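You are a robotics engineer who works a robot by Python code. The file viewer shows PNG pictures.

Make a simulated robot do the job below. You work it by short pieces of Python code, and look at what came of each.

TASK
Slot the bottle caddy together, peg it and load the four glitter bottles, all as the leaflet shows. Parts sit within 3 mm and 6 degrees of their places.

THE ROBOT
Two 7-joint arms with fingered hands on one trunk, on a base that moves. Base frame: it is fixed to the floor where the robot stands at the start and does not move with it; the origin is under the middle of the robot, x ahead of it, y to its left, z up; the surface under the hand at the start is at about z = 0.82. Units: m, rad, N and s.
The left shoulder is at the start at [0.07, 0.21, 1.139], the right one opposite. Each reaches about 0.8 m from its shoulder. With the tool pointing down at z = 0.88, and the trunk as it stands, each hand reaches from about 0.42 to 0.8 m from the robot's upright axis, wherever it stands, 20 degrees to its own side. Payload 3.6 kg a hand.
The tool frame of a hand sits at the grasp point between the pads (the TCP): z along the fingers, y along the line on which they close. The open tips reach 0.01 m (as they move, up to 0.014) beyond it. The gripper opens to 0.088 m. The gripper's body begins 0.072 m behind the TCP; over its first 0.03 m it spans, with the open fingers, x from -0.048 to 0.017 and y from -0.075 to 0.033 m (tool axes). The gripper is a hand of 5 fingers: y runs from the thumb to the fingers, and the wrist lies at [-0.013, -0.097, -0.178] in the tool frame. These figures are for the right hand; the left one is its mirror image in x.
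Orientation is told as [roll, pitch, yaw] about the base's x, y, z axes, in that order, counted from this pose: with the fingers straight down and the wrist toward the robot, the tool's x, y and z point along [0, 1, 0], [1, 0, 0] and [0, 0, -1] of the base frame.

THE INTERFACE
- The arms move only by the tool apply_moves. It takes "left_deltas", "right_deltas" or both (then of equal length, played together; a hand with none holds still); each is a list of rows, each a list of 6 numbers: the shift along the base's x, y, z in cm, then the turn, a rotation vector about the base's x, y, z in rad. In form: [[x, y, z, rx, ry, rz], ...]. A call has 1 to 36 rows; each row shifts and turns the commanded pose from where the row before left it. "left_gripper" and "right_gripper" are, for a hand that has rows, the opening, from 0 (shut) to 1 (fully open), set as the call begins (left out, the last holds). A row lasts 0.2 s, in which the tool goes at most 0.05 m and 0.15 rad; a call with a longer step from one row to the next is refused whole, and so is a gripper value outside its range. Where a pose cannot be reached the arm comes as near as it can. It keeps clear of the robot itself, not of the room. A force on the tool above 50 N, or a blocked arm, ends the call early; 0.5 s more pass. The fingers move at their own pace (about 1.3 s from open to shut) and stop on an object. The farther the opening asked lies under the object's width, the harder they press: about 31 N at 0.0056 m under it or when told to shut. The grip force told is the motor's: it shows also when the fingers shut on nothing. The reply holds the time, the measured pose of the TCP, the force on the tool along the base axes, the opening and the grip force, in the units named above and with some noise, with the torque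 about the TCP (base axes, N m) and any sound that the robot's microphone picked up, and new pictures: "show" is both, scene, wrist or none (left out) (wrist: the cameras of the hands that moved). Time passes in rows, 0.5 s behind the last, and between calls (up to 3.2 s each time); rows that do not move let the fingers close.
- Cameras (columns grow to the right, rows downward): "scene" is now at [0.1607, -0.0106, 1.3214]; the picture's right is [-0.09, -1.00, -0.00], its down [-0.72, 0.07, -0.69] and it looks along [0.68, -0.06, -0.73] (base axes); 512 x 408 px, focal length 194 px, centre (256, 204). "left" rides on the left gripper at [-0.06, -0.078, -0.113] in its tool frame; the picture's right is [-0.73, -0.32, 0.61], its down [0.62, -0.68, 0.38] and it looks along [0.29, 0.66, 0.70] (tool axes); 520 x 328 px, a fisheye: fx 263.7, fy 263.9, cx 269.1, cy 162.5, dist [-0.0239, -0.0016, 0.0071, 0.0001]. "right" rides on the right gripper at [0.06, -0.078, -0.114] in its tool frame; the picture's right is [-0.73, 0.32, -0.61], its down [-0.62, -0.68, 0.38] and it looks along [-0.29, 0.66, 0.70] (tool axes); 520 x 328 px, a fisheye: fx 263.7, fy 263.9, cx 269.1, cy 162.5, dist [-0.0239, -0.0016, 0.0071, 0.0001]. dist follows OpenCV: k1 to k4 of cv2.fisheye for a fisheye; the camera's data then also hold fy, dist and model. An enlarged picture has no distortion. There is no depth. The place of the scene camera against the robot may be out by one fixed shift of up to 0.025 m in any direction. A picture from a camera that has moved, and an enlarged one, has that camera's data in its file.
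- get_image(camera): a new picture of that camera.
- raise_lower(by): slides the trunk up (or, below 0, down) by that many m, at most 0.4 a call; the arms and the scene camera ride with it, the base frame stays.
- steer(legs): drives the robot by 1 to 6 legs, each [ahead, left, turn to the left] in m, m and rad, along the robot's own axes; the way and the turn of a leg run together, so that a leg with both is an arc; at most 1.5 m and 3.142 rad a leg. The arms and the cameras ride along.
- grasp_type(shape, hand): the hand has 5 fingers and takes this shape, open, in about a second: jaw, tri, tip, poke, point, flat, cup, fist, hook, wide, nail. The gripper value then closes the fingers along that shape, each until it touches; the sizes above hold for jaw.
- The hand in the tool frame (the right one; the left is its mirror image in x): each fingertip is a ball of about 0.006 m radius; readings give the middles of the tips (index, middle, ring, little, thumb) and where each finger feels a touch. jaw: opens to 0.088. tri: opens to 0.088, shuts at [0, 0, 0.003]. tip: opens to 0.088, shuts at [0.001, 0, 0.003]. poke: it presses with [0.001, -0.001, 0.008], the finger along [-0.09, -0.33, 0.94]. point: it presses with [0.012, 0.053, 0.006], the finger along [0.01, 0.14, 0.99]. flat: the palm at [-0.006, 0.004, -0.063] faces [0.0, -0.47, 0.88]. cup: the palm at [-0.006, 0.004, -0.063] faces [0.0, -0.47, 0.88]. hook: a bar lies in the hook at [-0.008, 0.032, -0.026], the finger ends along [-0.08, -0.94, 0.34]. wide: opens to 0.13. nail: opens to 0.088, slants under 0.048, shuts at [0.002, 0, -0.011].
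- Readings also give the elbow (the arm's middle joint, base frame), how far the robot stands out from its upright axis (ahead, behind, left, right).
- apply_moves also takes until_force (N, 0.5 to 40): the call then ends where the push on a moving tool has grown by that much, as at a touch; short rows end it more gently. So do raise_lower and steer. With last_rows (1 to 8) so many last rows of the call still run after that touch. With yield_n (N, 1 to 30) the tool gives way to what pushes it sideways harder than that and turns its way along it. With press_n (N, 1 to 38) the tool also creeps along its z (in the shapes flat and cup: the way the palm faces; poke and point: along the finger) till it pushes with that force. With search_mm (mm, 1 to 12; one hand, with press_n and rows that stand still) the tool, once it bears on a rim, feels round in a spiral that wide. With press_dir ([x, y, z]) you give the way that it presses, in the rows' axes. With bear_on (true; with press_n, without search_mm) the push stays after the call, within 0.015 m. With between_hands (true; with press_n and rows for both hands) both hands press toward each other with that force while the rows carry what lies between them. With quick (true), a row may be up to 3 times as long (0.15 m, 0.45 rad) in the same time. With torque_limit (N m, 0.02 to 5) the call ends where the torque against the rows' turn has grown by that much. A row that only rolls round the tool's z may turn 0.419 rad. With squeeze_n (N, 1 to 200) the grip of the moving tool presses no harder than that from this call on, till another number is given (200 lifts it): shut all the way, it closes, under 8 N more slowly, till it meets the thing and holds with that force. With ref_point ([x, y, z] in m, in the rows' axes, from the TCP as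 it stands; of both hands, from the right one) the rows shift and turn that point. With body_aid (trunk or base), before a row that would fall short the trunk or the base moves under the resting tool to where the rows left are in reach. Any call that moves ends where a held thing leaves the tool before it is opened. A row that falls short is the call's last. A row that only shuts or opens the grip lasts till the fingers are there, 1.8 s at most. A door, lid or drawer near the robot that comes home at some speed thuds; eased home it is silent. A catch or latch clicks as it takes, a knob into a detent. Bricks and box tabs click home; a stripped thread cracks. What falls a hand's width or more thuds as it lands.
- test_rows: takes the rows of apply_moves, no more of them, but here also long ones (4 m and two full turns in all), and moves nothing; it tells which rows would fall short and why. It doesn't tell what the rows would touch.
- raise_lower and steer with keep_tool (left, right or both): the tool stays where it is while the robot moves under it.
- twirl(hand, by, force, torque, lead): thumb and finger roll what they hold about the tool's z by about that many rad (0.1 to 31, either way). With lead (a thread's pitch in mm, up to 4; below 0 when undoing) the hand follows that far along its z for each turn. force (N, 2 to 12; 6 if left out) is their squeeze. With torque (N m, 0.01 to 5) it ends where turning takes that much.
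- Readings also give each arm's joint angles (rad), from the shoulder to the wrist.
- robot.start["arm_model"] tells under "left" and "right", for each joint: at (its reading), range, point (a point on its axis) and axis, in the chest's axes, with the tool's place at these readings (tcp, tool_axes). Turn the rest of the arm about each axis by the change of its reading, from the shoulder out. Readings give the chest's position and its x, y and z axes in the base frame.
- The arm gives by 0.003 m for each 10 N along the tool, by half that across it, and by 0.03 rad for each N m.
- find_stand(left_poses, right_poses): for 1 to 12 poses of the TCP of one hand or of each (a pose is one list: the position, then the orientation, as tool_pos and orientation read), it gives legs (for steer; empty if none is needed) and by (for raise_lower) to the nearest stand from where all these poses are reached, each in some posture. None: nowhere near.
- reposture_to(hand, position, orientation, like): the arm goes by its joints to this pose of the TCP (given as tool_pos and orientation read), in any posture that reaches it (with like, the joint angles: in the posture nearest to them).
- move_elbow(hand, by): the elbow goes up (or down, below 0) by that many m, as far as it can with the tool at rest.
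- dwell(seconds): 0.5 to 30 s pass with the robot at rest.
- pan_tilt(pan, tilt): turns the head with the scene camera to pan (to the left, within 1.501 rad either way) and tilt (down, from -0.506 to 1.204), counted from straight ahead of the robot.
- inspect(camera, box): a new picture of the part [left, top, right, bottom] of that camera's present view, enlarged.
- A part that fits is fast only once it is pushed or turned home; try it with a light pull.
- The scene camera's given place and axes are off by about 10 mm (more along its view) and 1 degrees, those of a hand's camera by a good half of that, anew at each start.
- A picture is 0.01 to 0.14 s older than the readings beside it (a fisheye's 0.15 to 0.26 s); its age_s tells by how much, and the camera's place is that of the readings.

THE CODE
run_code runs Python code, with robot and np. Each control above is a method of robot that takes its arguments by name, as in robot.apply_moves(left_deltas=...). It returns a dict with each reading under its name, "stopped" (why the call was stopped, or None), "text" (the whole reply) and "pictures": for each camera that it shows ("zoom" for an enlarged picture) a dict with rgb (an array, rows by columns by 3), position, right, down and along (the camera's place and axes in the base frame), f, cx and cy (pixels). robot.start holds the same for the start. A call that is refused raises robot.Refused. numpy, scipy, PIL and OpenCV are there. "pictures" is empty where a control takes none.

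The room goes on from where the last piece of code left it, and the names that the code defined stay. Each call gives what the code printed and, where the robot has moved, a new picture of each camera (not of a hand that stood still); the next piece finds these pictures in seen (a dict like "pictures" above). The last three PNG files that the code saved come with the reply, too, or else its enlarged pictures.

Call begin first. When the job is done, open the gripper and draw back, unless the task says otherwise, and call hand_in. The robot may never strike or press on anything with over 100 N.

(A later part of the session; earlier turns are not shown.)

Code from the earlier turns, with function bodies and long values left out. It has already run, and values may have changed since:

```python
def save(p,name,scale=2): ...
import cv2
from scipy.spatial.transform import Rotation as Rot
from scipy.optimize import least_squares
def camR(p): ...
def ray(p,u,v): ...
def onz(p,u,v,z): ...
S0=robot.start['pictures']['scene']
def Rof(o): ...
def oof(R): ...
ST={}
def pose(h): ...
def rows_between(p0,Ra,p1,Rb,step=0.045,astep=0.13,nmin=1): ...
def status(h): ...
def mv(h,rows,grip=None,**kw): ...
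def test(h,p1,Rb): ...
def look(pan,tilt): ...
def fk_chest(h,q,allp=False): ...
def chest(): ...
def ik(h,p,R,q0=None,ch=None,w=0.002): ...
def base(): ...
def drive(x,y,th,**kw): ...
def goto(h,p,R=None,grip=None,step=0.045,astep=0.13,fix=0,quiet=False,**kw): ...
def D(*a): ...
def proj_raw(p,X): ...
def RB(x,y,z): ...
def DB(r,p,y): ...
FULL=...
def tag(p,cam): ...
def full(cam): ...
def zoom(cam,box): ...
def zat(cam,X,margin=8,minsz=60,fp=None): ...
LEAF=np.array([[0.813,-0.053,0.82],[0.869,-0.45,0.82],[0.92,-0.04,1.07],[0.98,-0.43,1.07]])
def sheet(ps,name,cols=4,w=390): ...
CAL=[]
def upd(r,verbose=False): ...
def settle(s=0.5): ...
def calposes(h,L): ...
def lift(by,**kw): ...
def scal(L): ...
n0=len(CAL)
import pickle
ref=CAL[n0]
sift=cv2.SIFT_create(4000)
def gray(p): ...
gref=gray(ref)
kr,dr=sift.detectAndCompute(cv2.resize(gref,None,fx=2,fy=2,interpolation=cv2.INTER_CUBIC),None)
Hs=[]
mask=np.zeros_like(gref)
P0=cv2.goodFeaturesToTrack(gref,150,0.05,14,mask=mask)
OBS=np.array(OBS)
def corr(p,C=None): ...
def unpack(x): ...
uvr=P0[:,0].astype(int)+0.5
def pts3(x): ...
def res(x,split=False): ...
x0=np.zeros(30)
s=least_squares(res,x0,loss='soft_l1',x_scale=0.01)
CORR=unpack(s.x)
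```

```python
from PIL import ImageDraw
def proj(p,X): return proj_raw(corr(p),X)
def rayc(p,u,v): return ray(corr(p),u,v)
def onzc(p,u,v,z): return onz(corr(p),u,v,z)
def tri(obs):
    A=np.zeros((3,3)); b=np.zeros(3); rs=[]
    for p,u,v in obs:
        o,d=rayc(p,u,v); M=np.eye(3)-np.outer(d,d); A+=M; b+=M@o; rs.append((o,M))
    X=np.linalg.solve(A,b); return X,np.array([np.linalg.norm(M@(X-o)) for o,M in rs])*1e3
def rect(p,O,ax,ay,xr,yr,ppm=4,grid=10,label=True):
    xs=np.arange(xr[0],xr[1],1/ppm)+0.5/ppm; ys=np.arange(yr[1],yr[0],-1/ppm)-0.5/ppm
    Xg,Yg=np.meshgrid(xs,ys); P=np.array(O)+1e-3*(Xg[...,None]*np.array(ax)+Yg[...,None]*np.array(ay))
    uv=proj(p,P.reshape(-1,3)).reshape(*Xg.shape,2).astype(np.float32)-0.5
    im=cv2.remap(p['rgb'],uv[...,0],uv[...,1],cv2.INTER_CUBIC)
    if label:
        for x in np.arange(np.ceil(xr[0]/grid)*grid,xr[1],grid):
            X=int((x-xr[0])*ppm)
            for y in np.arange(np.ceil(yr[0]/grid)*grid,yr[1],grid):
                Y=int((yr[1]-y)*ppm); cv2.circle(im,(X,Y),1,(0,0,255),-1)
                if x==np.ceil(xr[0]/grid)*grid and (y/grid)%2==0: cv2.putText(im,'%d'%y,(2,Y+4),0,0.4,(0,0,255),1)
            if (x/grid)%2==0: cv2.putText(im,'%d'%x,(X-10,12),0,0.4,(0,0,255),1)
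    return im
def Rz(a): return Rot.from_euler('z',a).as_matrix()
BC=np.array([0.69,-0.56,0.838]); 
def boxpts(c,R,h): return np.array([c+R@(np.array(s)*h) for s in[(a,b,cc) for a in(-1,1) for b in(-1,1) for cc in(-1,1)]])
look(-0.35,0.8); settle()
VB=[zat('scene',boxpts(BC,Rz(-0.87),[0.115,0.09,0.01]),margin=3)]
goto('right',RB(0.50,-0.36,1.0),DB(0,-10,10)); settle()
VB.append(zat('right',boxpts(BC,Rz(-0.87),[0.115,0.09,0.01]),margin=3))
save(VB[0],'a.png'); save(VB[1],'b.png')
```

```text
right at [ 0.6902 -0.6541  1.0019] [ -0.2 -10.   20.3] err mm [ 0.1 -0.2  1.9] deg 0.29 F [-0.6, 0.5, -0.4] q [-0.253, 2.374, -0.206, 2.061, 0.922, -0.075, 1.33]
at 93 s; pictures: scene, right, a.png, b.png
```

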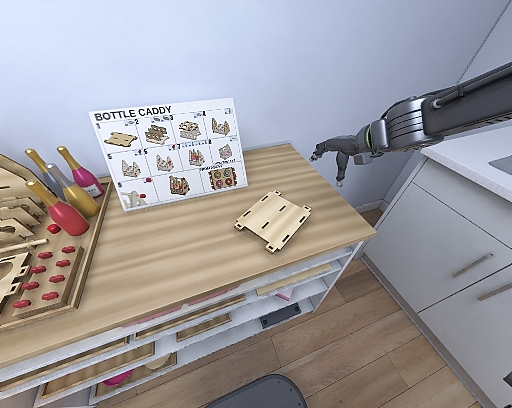

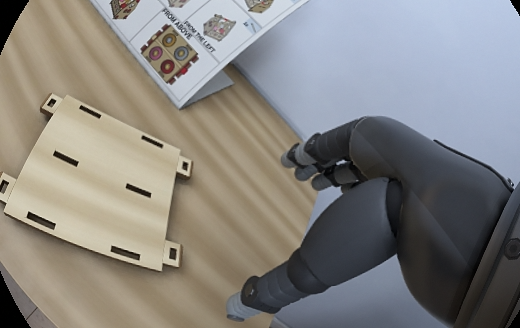

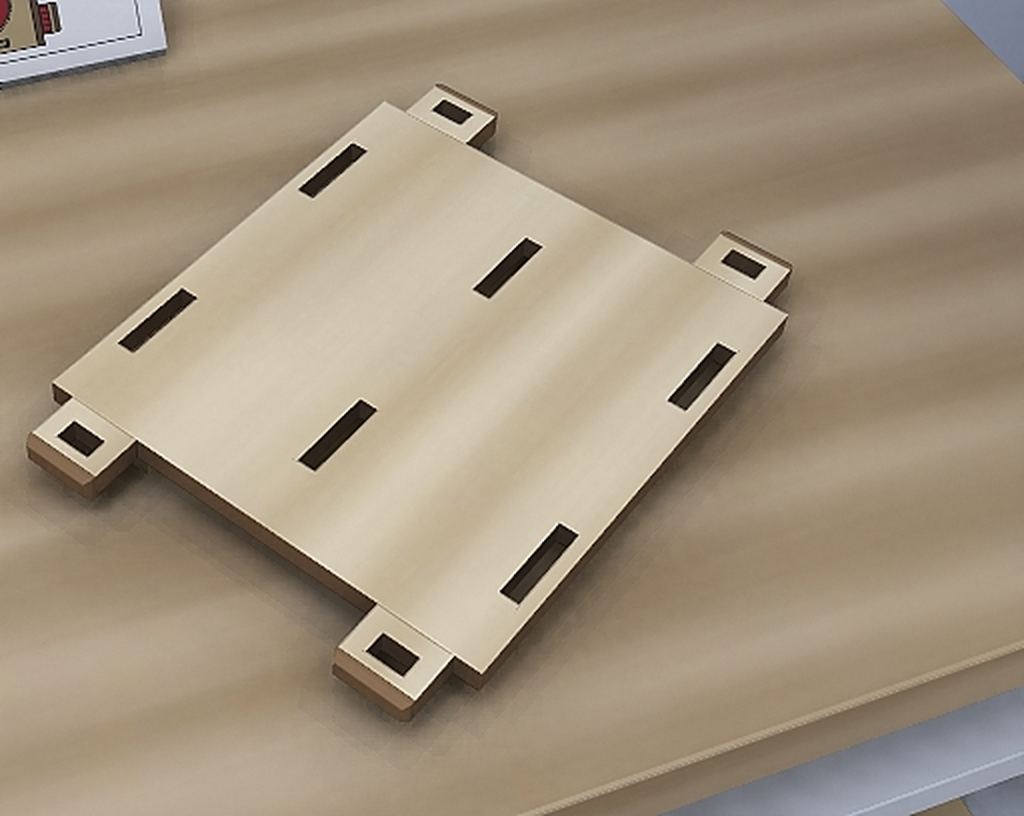

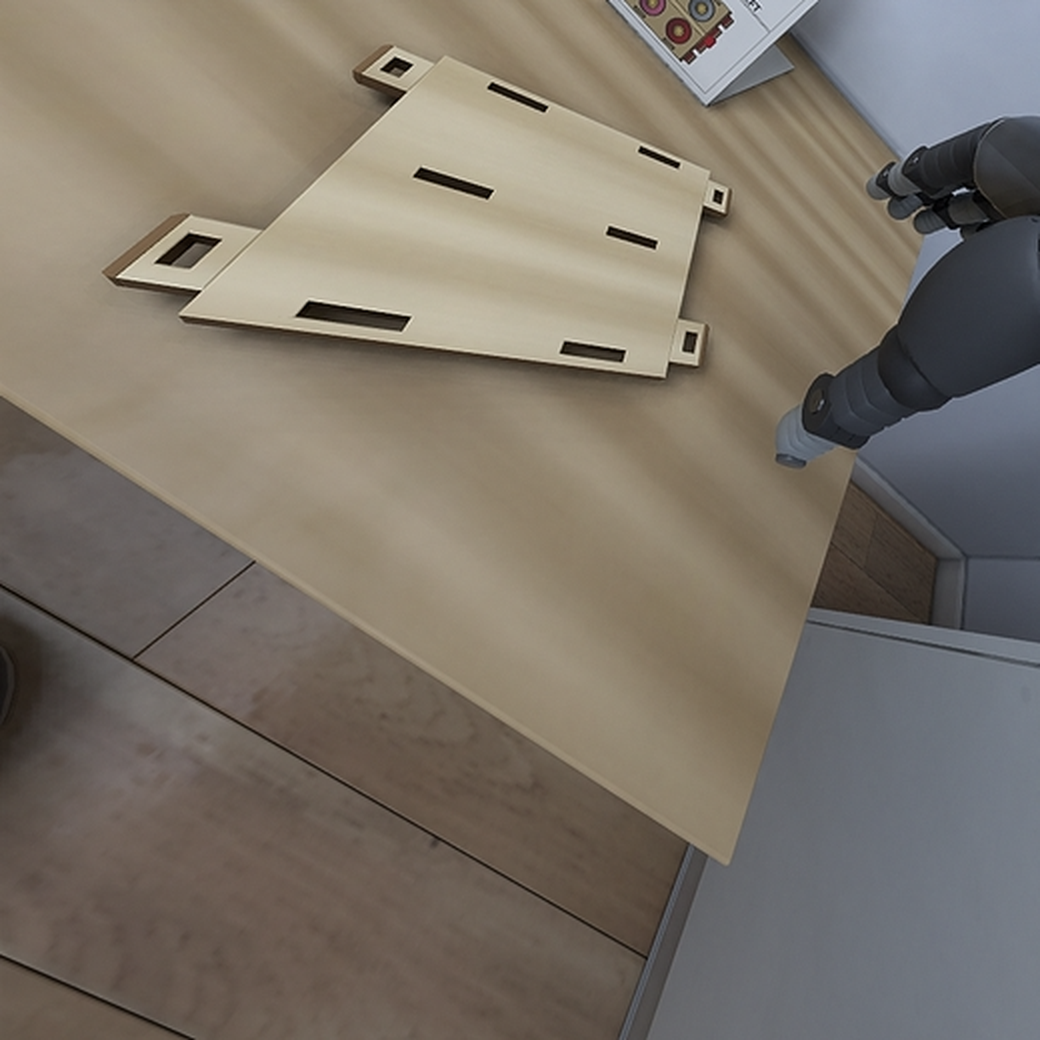

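```python
cs=[((386,101),(444,56)),((788,316),(710,171)),((481,674),(666,376)),((52,384),(180,316))]
Xs=[]
for a,b in cs:
    X,e=tri([(VB[0],a[0]/2,a[1]/2),(VB[1],b[0]/2,b[1]/2)]); print(X,e)
cs=[((386,101),(710,171)),((788,316),(666,376)),((481,674),(180,316)),((52,384),(444,56))]
for a,b in cs:
    X,e=tri([(VB[0],a[0]/2,a[1]/2),(VB[1],b[0]/2,b[1]/2)]); print(X,e); Xs.append(X)
Xs=np.array(Xs); print(np.linalg.norm(Xs-np.roll(Xs,1,0),axis=1))
from scipy.ndimage import map_coordinates
def T_of(v): return np.array(v[:3]),Rot.from_rotvec(v[3:6]).as_matrix()
def poly(P,closed=True):
    P=np.array(P,float); Q=np.roll(P,-1,0); S=np.stack([P,Q],1); return S if closed else S[:-1]
def rectp(cx,cy,w,h,z=0,hole=False):
    P=[(cx-w/2,cy-h/2,z),(cx+w/2,cy-h/2,z),(cx+w/2,cy+h/2,z),(cx-w/2,cy+h/2,z)]
    return poly(P[::-1] if hole else P)
def samp_plan(S,ds):
    idx=[];ts=[]
    for i,(a,b) in enumerate(S):
        L=np.linalg.norm(b-a); n=max(1,int(round(L/ds))); m=min(0.3,0.0008/max(L,1e-6))
        for t in (np.arange(n)+0.5)/n: idx.append(i); ts.append(m+t*(1-2*m))
    return np.array(idx),np.array(ts)
def samp(S,pl): return S[pl[0],0]*(1-pl[1][:,None])+S[pl[0],1]*pl[1][:,None], S[pl[0],1]-S[pl[0],0]
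def find_edges(p,X,Tn,k,pol=0,thr=4,face=None):
    # pol=+1: material (left of the segment seen from the face side) is the brighter side
    if 'img' not in p: p['img']=cv2.GaussianBlur(p['rgb'].astype(np.float32),(0,0),0.7)
    im=p['img']; Tn=Tn/np.linalg.norm(Tn,axis=1)[:,None]
    uv=proj(p,X); t=proj(p,X+Tn*1e-4)-uv; t/=np.linalg.norm(t,axis=1)[:,None]+1e-12; n=np.c_[t[:,1],-t[:,0]]
    ss=np.arange(-k-1,k+1.01,0.25); prof=0
    for o in(-1,0,1):
        Q=uv[:,None]+ss[None,:,None]*n[:,None]+o*t[:,None]-0.5
        prof=prof+np.stack([map_coordinates(im[...,c],[Q[...,1],Q[...,0]],order=1,mode='nearest') for c in range(3)],-1)/3
    g3=(prof[:,4:]-prof[:,:-4]); s2=ss[2:-2]
    g=np.linalg.norm(g3,axis=2)/np.sqrt(3)
    if pol: g=np.maximum(pol*g3.mean(2),0)
    ispk=np.zeros_like(g,bool); ispk[:,1:-1]=(g[:,1:-1]>=g[:,:-2])&(g[:,1:-1]>g[:,2:])
    sc=np.where(ispk,np.sqrt(g)*np.exp(-0.5*(s2/(0.8*k))**2),0); j=np.clip(sc.argmax(1),1,len(s2)-2); ii=np.arange(len(X))
    a,b,c=g[ii,j-1],g[ii,j],g[ii,j+1]; d=s2[j]+0.25*0.5*(a-c)/np.minimum(a-2*b+c,-1e-6)
    H,W=im.shape[:2]
    ok=(sc.max(1)>0)&(b>thr)&(uv[:,0]>k+2)&(uv[:,1]>k+2)&(uv[:,0]<W-k-2)&(uv[:,1]<H-k-2)&(((X-corr(p)['position'])@corr(p)['along'])>0.01)
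    return uv+d[:,None]*n,n,ok,uv
def fit(fun,x0,views,ks=(8,5,3,2,2),ds=0.003,prior=None,pol=0,vis=None,thr=4,fs=0.4,verbose=True):
    # fun(x,i)-> world segments for view i
    x=np.array(x0,float); V=[corr(p) for p in views]
    for k in ks:
        M=[]
        for i,p in enumerate(V):
            S=fun(x,i); pl=samp_plan(S,ds); X,Tn=samp(S,pl); q,n,ok,uv=find_edges(p,X,Tn,k,pol,thr)
            if vis is not None: ok&=vis(x,i,p,X)
            M.append(((pl[0][ok],pl[1][ok]),q[ok],n[ok],len(ok)))
        def f(y,split=False):
            o=[((proj_raw(p,samp(fun(y,i),M[i][0])[0])-M[i][1])*M[i][2]).sum(1) if len(M[i][1]) else np.zeros(0) for i,p in enumerate(V)]
            if split: return o
            return np.concatenate(o+([prior(y)] if prior else []))
        s=least_squares(f,x,loss='cauchy',f_scale=max(fs,k/5),x_scale='jac',max_nfev=15); x=s.x
    o=f(x,True)
    if verbose: print('fit:',['%s %d/%d in %d med %.2f'%(p['cam'],len(e),m[3],(abs(e)<0.7).sum(),np.median(abs(e)) if len(e) else -1) for p,e,m in zip(V,o,M)])
    fit.last=(s,M); return x
def overlay(p,S,scale=2,col=(0,255,0),im=None,dots=True):
    if im is None: im=cv2.resize(p['rgb'],None,fx=scale,fy=scale,interpolation=cv2.INTER_CUBIC)
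    X,_=samp(S,samp_plan(S,0.0015)); c=corr(p); X=X[(X-c['position'])@c['along']>0.01]
    for u,v in proj(c,X)*scale:
        if 0<=u<im.shape[1] and 0<=v<im.shape[0]: im[int(v):int(v)+1,int(u):int(u)+1]=col; cv2.circle(im,(int(u),int(v)),1,col,-1) if dots else None
    return im
def xf(S,t,R): return S@R.T+t
def base_model(d):
    L,W,su,sl,sw,sv,tv,tw,tl,hu,hl,hw,tz=d
    S=[rectp(0,0,L,W)]
    for a in(-1,1):
        for b in(-1,0,1): S.append(rectp(a*su,b*sv,sl,sw,hole=True))
        for b in(-1,1):
            S.append(rectp(a*(L/2+hu),b*tv,hl,hw,tz,hole=True))
            r=rectp(a*(L/2+tl/2),b*tv,tl,tw,tz); S.append(r[[0,1,2]] if a>0 else r[[0,2,3]])
    return np.concatenate(S)
c=Xs.mean(0); u=(Xs[0]+Xs[1]-Xs[2]-Xs[3]); yawB=np.arctan2(u[1],u[0]); print(c,np.degrees(yawB))
im=rect(VB[0],c,Rz(yawB)[:,0],Rz(yawB)[:,1],(-120,120),(-95,95),5); save(im,'a.png',1)
```

```text
[ 0.6508 -0.5067  0.967 ] [13.5552 13.5552]
[ 0.6307 -0.592   0.9739] [42.1853 42.1853]
[ 1.0117 -0.7059  0.0866] [7.7006 7.7006]
[ 0.6049 -0.4705  0.8904] [70.1045 70.1045]
[ 0.8068 -0.5419  0.8418] [0.4159 0.4159]
[ 0.6873 -0.6463  0.8397] [0.2422 0.2422]
[ 0.5761 -0.5175  0.8396] [1.1727 1.1727]
[ 0.6964 -0.4127  0.8405] [0.8175 0.8175]
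[0.1699 0.1587 0.1702 0.1595]
[ 0.6916 -0.5296  0.8404] -49.35552689870592
at 93 s; pictures: a.png
```

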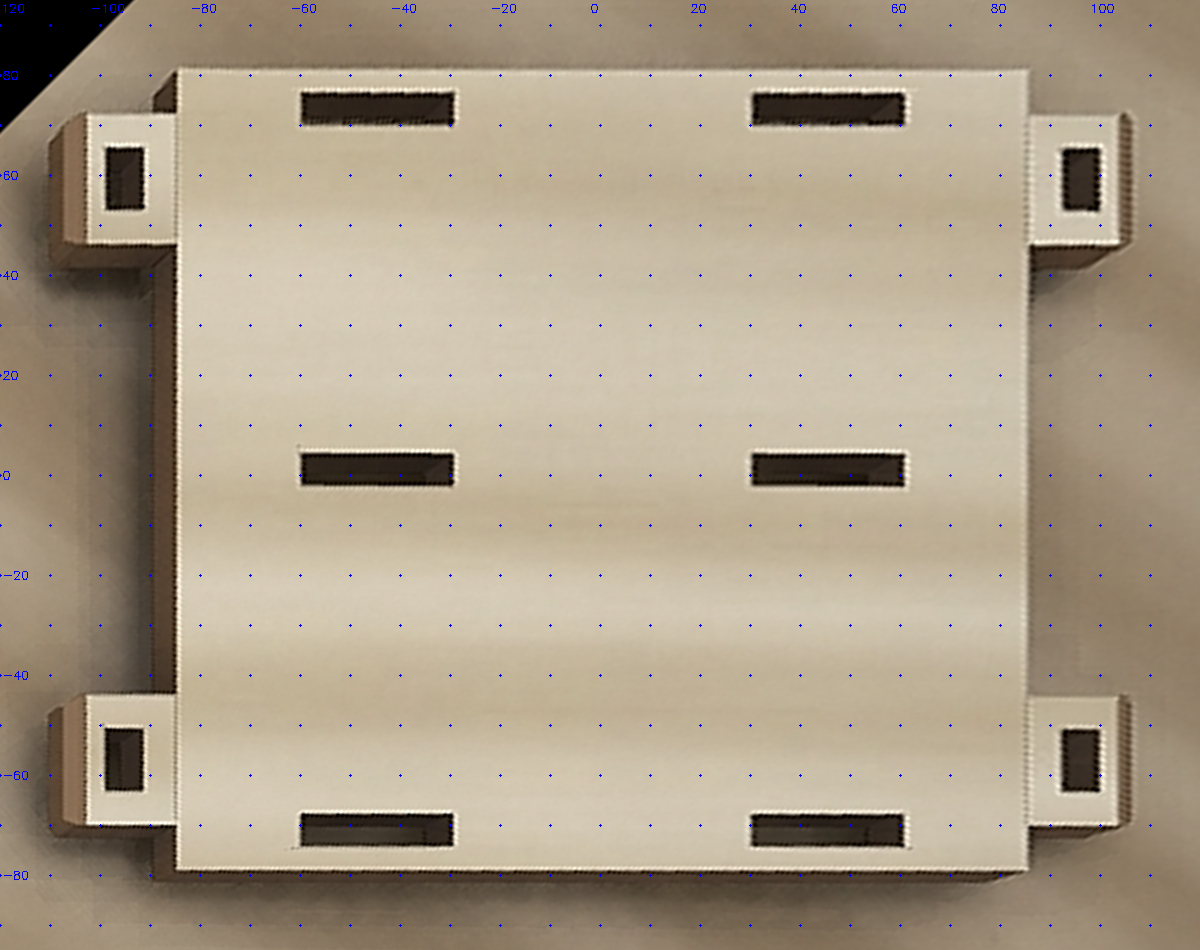

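```python
DB0=np.array([170,160,45,30.8,6.8,72,58,26,18,10.8,7.5,12.8,0])*1e-3
def fb(x,i):
    t,R=T_of(x); return xf(base_model(x[6:19]),t,R)
x0=np.r_[c+Rz(yawB)@[0.0005,0.001,0],0,0,yawB,DB0]
x=fit(fb,x0,VB[:1],pol=1,prior=lambda y:np.r_[(y[6]-0.170)*1e5,y[18]*1e4]); print(x[:3],np.degrees(Rot.from_rotvec(x[3:6]).as_euler('xyz')),x[6:]*1e3)
x1=fit(fb,x0,VB[1:],pol=1,prior=lambda y:np.r_[(y[6]-0.170)*1e5,y[18]*1e4]); print(x1[:3],np.degrees(Rot.from_rotvec(x1[3:6]).as_euler('xyz')),x1[6:]*1e3)
xB=x
goto('right',RB(0.45,-0.33,1.15),DB(0,-20,15))
goto('left',RB(0.42,0.38,1.2),DB(0,-20,-10))
look(0,0.8)
drive(0.075,0.03,np.radians(10.2))
```

```text
fit: ['scene 493/504 in 485 med 0.07']
[ 0.6925 -0.5293  0.8407] [ -0.0082   0.0113 -49.4109] [170.     160.0858  45.0423  30.5281   6.5197  72.0856  58.0629  25.9382  18.0592  10.5872   7.6838  12.5279   0.0153]
fit: ['right 489/504 in 485 med 0.07']
[ 0.691  -0.5302  0.8406] [  0.3095  -0.0001 -49.2443] [170.     159.8456  45.0426  30.6083   6.488   71.9619  57.9995  25.8854  18.0457  10.5909   7.8058  12.5642  -0.0152]
right at [ 0.6346 -0.6338  1.1478] [ -0.1 -19.5  25.3] err mm [-0.9 -0.4 -2.2] deg 0.54 F [-0.3, 0.4, 1.4] q [0.239, 2.569, -0.344, 2.192, 0.108, 0.195, 2.255]
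left at [0.4766 0.0594 1.2014] [  0.3 -20.1   0.2] err mm [-0.9 -0.   1.4] deg 0.35 F [0.2, -0.3, 0.8] q [0.99, 1.817, -0.382, 2.086, 1.754, -1.061, 0.291]
base [0.078  0.0252 0.176 ] asked [0.075 0.03  0.178]
at 99 s; pictures: scene, right, left
```

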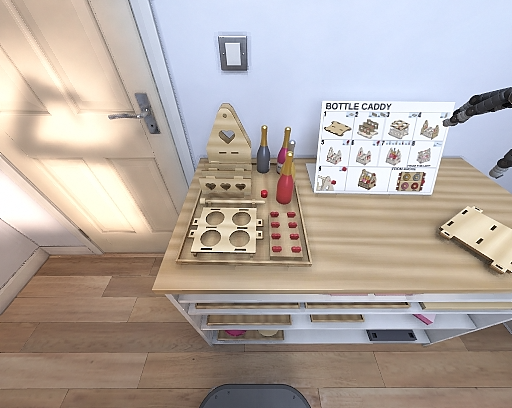

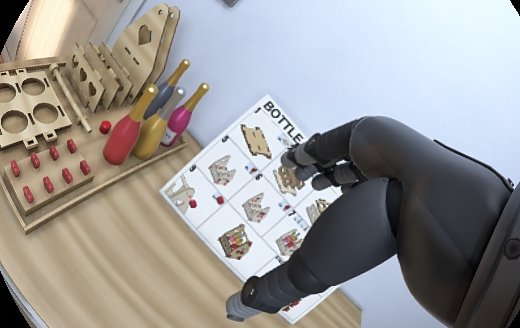

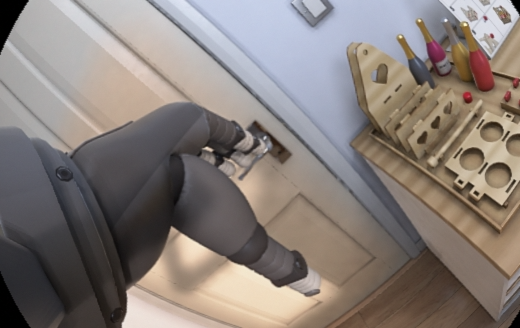

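```python
DBASE=np.array([170,160,45,30.6,6.5,72,58,26,18,10.6,7.7,12.55,0])*1e-3
MB=base_model(DBASE)
def pfit(M,x0,views,**kw):
    return fit(lambda x,i: xf(M,*T_of(x)),x0,views,**kw)
def show(x,n=''): print(n,'t',np.array(x[:3]),'rpy',np.round(np.degrees(Rot.from_rotvec(x[3:6]).as_euler('xyz')),2))
look(-0.7,0.6); settle()
z=zat('scene',xf(MB,*T_of(xB)).reshape(-1,3),margin=3); show(pfit(MB,xB[:6],[z],pol=1)); show(xB)
VB.append(z)
look(0.2,0.7); settle()
fp=full('scene'); save(fp,'a.png')
TV={}
TV['A_deck']=zoom('scene',[220,205,320,285]); TV['A_wall']=zoom('scene',[225,165,310,233]); TV['A_end']=zoom('scene',[210,110,320,198]); TV['A_peg']=zoom('scene',[290,215,370,279]); TV['A_bot']=zoom('scene',[270,135,380,223])
sheet([TV[k] for k in TV],'b.png',3,512)
```

```text
fit: ['scene 480/504 in 479 med 0.12']
 t [ 0.6925 -0.5293  0.8406] rpy [  0.02   0.01 -49.41]
 t [ 0.6925 -0.5293  0.8407] rpy [ -0.01   0.01 -49.41]
at 103 s; pictures: scene, a.png, b.png
```

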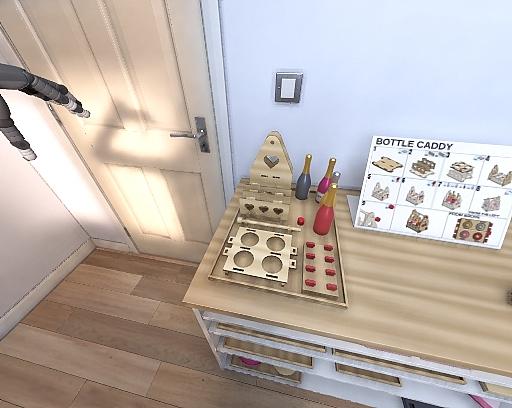

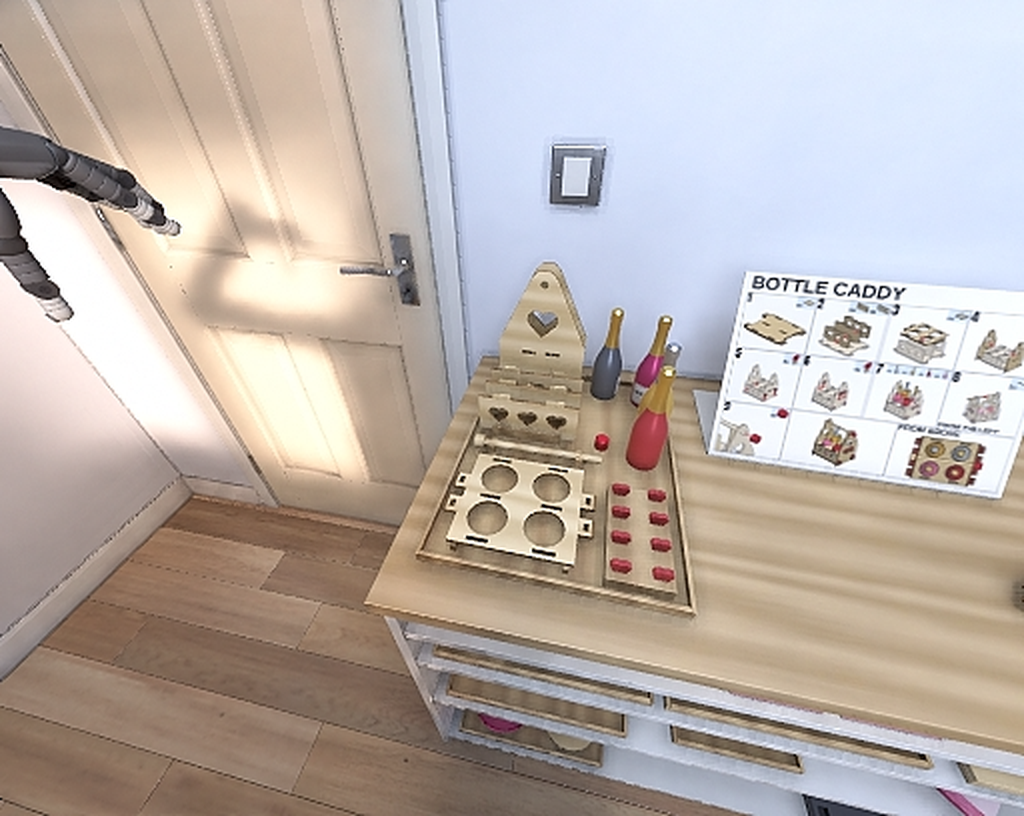

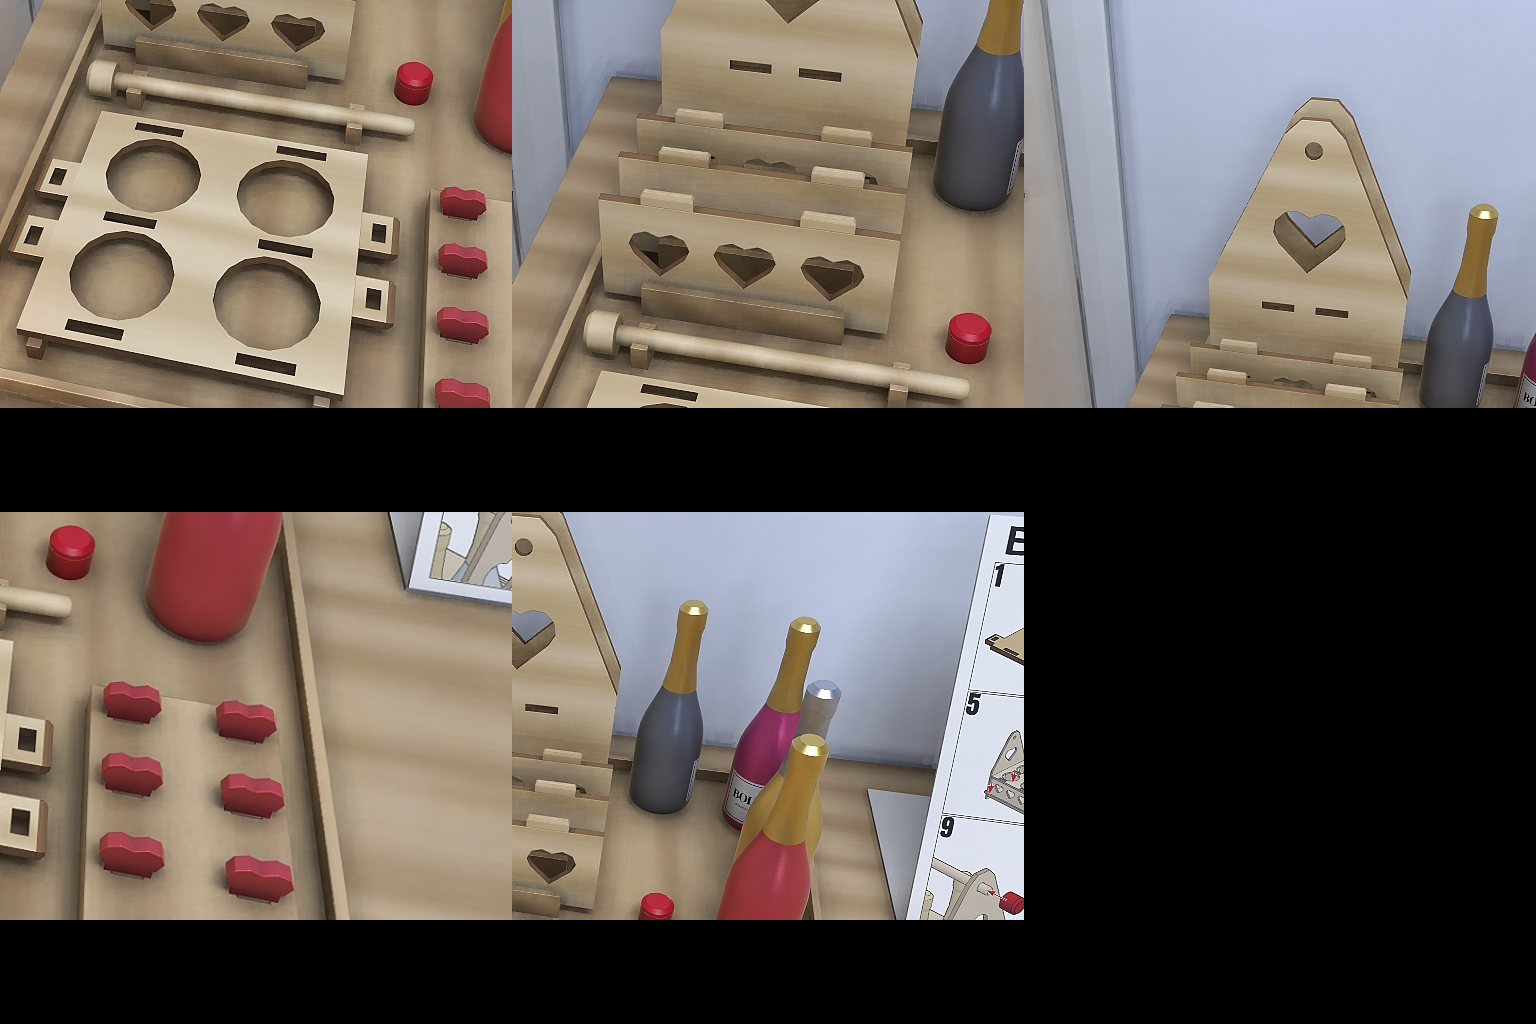

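```python
def pnp(p,obj,uv):
    c=corr(p); K=np.array([[c['f'],0,c['cx']],[0,c['f'],c['cy']],[0,0,1.]])
    ok,rv,tv=cv2.solvePnP(np.array(obj,float),np.array(uv,float),K,None,flags=cv2.SOLVEPNP_SQPNP)
    Rc=camR(c); return np.r_[c['position']+Rc@tv[:,0],Rot.from_matrix(Rc@cv2.Rodrigues(rv)[0]).as_rotvec()]
p=TV['A_deck']
xD=pnp(p,[(-.085,.08,0),(.085,.08,0),(.085,-.08,0),(-.085,-.08,0)],[(101,111),(368,154),(344,394),(17,329)]); show(xD)
t,R=T_of(xD); save(rect(p,t,R[:,0],R[:,1],(-120,120),(-95,95),5),'a.png',1)
# wall: plane from two views
S0['cam']='scene'; S0['chest']=(np.array(robot.start['chest position']),np.array(robot.start['chest axes']).T)
p=TV['A_wall']
YT=np.radians(10.2); RT=Rz(YT)
def vplane(p,uvA,uvB,L):
    # two points at equal height, L apart along the tray's left-right axis
    def f(y): 
        A=y[:3]; B=A+Rz(y[3])@[0,-L,0]; return np.r_[(proj(p,np.array([A,B]))-[uvA,uvB]).ravel(),(y[3]-YT)*1]
    return least_squares(f,[0.75,0.3,0.9,YT]).x
w=vplane(p,(599-512,200),(901-512,241),0.170); print(w,np.degrees(w[3]))
O=w[:3]+Rz(w[3])@[0,-0.085,0]
save(rect(p,O,-Rz(w[3])[:,1],[0,0,1],(-100,100),(-90,20),5),'b.png',1)
```

```text
t [0.5851 0.2016 0.8418] rpy [  0.03  -0.05 -80.86]
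[0.7211 0.3293 0.9003 0.1598] 9.156466490604911
at 103 s; pictures: a.png, b.png
```

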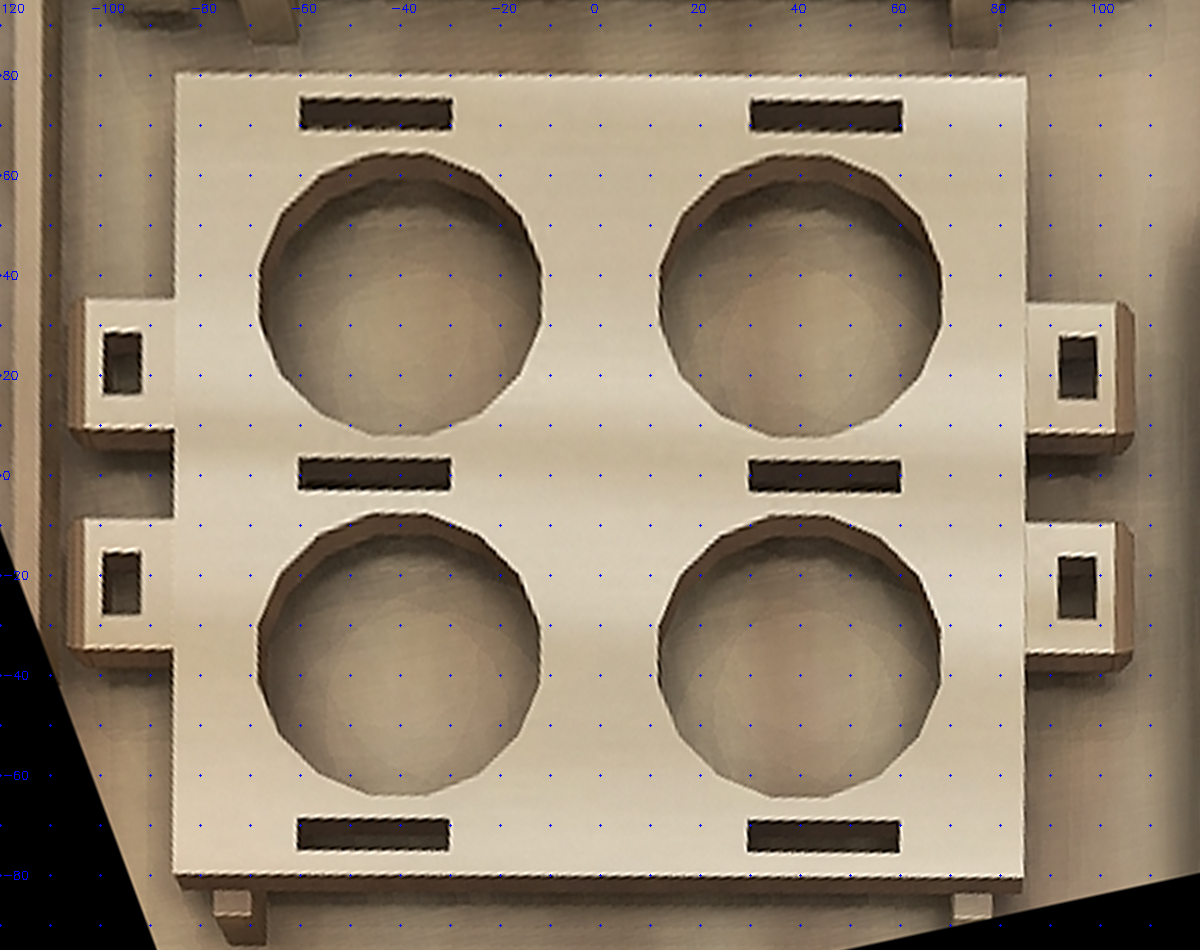

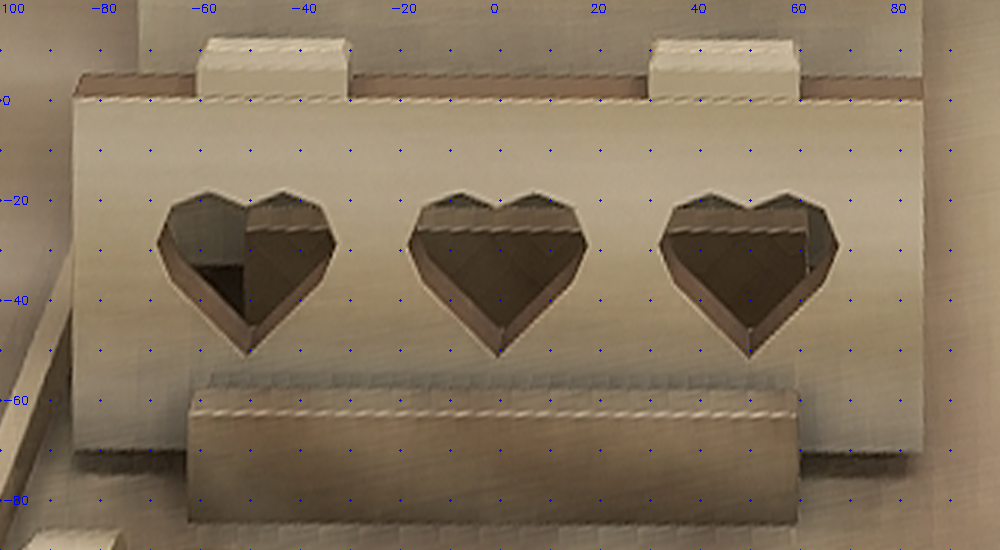

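```python
def circ(cx,cy,r,n=18,z=0,hole=False,ph=0):
    a=ph+np.arange(n)*2*np.pi/n; P=np.c_[cx+r*np.cos(a),cy+r*np.sin(a),np.full(n,z)]
    return poly(P[::-1] if hole else P)
def deck_model(holes=True):
    d=DBASE.copy(); d[6]=0.022; S=[base_model(d)]
    if holes:
        for a in(-1,1):
            for b in(-1,1): S.append(circ(a*0.04,b*0.036,0.0285,24,hole=True))
    return np.concatenate(S)
MD=deck_model(); MD0=deck_model(False)
xD=pfit(MD0,xD,[TV['A_deck']],pol=1,ks=(3,2,2)); show(xD)
YT=np.radians(9.15); RT=Rz(YT); OT=np.r_[xD[:2],0]
def TF(a,l,z): return OT+RT@np.array([a,l,z])
def toT(X): return (np.array(X)-OT)@RT
def DT(r,p,y): return RT@D(r,p,y)
print(toT(O),toT(np.r_[base()[:2],0]))
P=TF(0.06,0.25,1.0); R=DT(0,-20,-40)
print(test('left',P,R)['text'])
```

```text
fit: ['scene 492/504 in 492 med 0.14']
 t [0.5849 0.2017 0.8419] rpy [  0.06  -0.   -81.08]
[0.1548 0.0193 0.9003] [-0.5285 -0.0936  0.    ]
every row is in reach
left fingertips at the last pose, as now bent (base frame): [[0.641, 0.429, 1.016], [0.649, 0.44, 1.015], [0.655, 0.453, 1.018], [0.656, 0.467, 1.032], [0.563, 0.481, 0.983]]
at 103 s; pictures: scene
```

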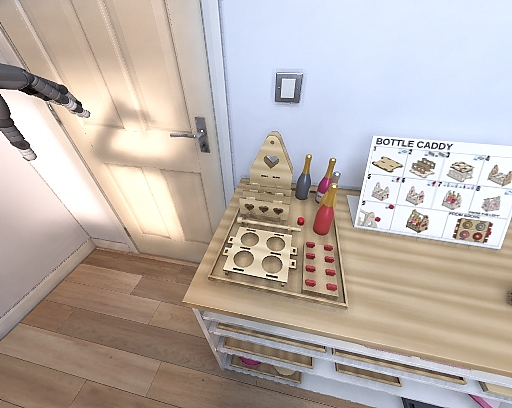

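```python
CT={}
for h in('left','right'):
    ts=[];Rs=[]
    for p in CAL:
        if p['cam']==h:
            c=corr(p); tp,tR=p['tool']; ts.append(tR.T@(c['position']-tp)); Rs.append(tR.T@camR(c))
    CT[h]=(np.mean(ts,0),Rot.from_matrix(np.array(Rs)).mean().as_matrix()); print(h,CT[h][0],np.std(ts,0))
def predcam(h,P,R):
    p=dict(FULL[h]); p['position']=P+R@CT[h][0]; p['right'],p['down'],p['along']=(R@CT[h][1]).T; p['corrected']=True; p['cam']=h; return p
RACK=np.array([TF(a,l,z) for a in(0.14,0.33) for l in(-0.07,0.11) for z in(0.83,0.92)])
for P,R in [(TF(0.2,0.25,0.93),DT(0,-25,-45)),(TF(0.22,0.27,0.9),DT(0,-35,-55))]:
    c=predcam('left',P,R); print(toT(c['position']),proj(c,RACK).round().tolist(),test('left',P,R)['text'][:200])
goto('left',TF(0.06,0.27,1.0),DT(0,-20,-40))
goto('left',TF(0.2,0.25,0.93),DT(0,-25,-45)); settle()
TV['L1']=zat('left',RACK); save(TV['L1'],'a.png')
```

```text
left [-0.0557 -0.0827 -0.1175] [0.001  0.0008 0.0012]
right [ 0.0644 -0.0751 -0.1075] [0.0008 0.0006 0.0008]
[0.0725 0.2987 1.0016] [[454.0, 45.0], [423.0, -10.0], [455.0, 133.0], [415.0, 51.0], [358.0, 81.0], [326.0, 42.0], [320.0, 158.0], [275.0, 112.0]] left hand would fall short: row 10 (row 10: the arm is stretched; short by 0.017 m and 0.017 rad; no clear posture reaches the last pose from here; it does with the base 0.1 m ahead and 0.0 to the lef
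[0.0969 0.3487 0.9488] [[441.0, 50.0], [406.0, 2.0], [451.0, 104.0], [399.0, 24.0], [354.0, 102.0], [322.0, 65.0], [320.0, 166.0], [274.0, 116.0]] left hand would fall short: row 10, 11 (row 10: the arm is stretched; short by 0.034 m and 0.07 rad; no clear posture reaches the last pose from here; it does with the base 0.2 m ahead and 0.0 to the 
left at [0.5996 0.4773 1.0028] [  0.1 -20.2 -30.9] err mm [-1.6 -0.5  2.8] deg 0.18 F [0.2, 0.1, 0.0] q [0.887, 1.105, -0.592, 1.452, 1.78, -1.021, -0.641]
  >> left hand out of reach, approached as far as the arm can: row 4 (row 4: the arm is stretched; short by 0.021 m and 0.017 rad)
left at [0.7268 0.4797 0.9371] [ -0.2 -24.  -35.1] err mm [-15.8  -0.6   7.1] deg 1.2 F [-0.3, -0.7, -0.5] q [1.306, 0.504, -0.611, 0.281, 1.744, -1.168, -1.36]
at 107 s; pictures: scene, left, a.png
```

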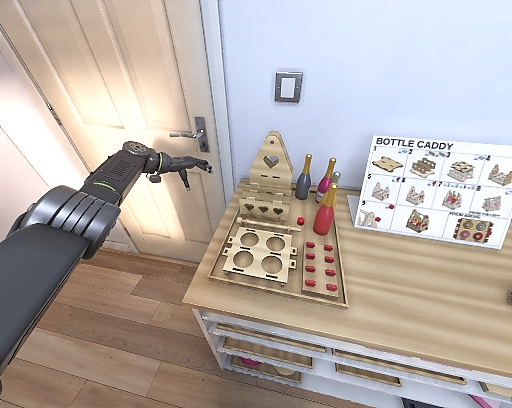

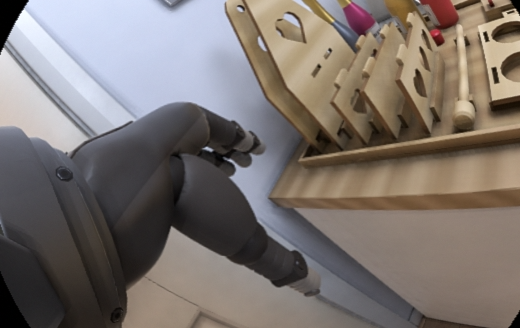

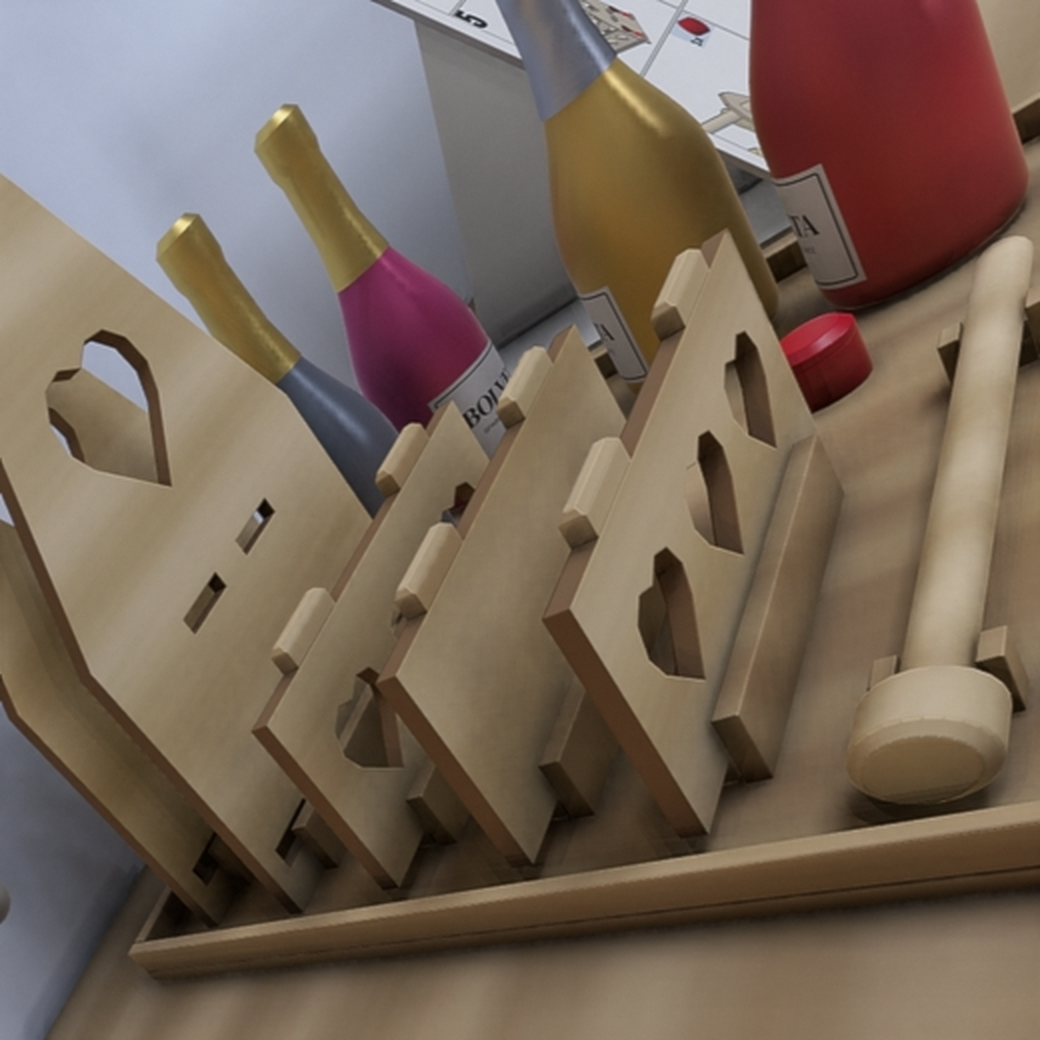

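```python
goto('left',TF(0.0,0.28,1.05),DT(0,-20,-25))
goto('left',RB(0.42,0.38,1.2),DB(0,-20,-10))
p=TF(-0.45,0.22,0); drive(p[0],p[1],YT)
look(-0.3,0.7); settle()
def zT(cam,a,l,z,**kw): return zat(cam,np.array([TF(i,j,k) for i in a for j in l for k in z]),**kw)
TV['B_wall']=zT('scene',(0.15,0.26),(-0.07,0.11),(0.83,0.91),margin=2)
TV['B_end']=zT('scene',(0.28,0.32),(-0.07,0.11),(0.86,1.07),margin=2)
TV['B_peg']=zT('scene',(-0.09,0.08),(-0.21,-0.12),(0.83,0.86),margin=2)
TV['B_bot']=zT('scene',(0.13,0.35),(-0.22,-0.08),(0.83,1.02),margin=2)
TV['B_rod']=zT('scene',(0.09,0.18),(-0.14,0.11),(0.83,0.85),margin=2)
save(TV['B_wall'],'a.png'); save(TV['B_end'],'b.png'); save(TV['B_bot'],'c.png')
```

```text
left at [0.538  0.4773 1.052 ] [  0.  -20.3 -15.9] err mm [-2.4 -0.8  2. ] deg 0.34 F [-0.1, 0.4, 0.4] q [0.782, 1.45, -0.562, 1.859, 1.651, -0.81, -0.119]
left at [0.4255 0.4724 1.1987] [ -0.  -20.   -0.3] err mm [ 0.5 -0.5 -1.3] deg 0.43 F [0.3, -0.4, 0.5] q [0.929, 1.85, -0.342, 2.091, 1.782, -1.025, 0.293]
base [0.1043 0.3478 0.159 ] asked [0.1057 0.3473 0.1597]
at 116 s; pictures: scene, right, left, a.png, b.png, c.png
```

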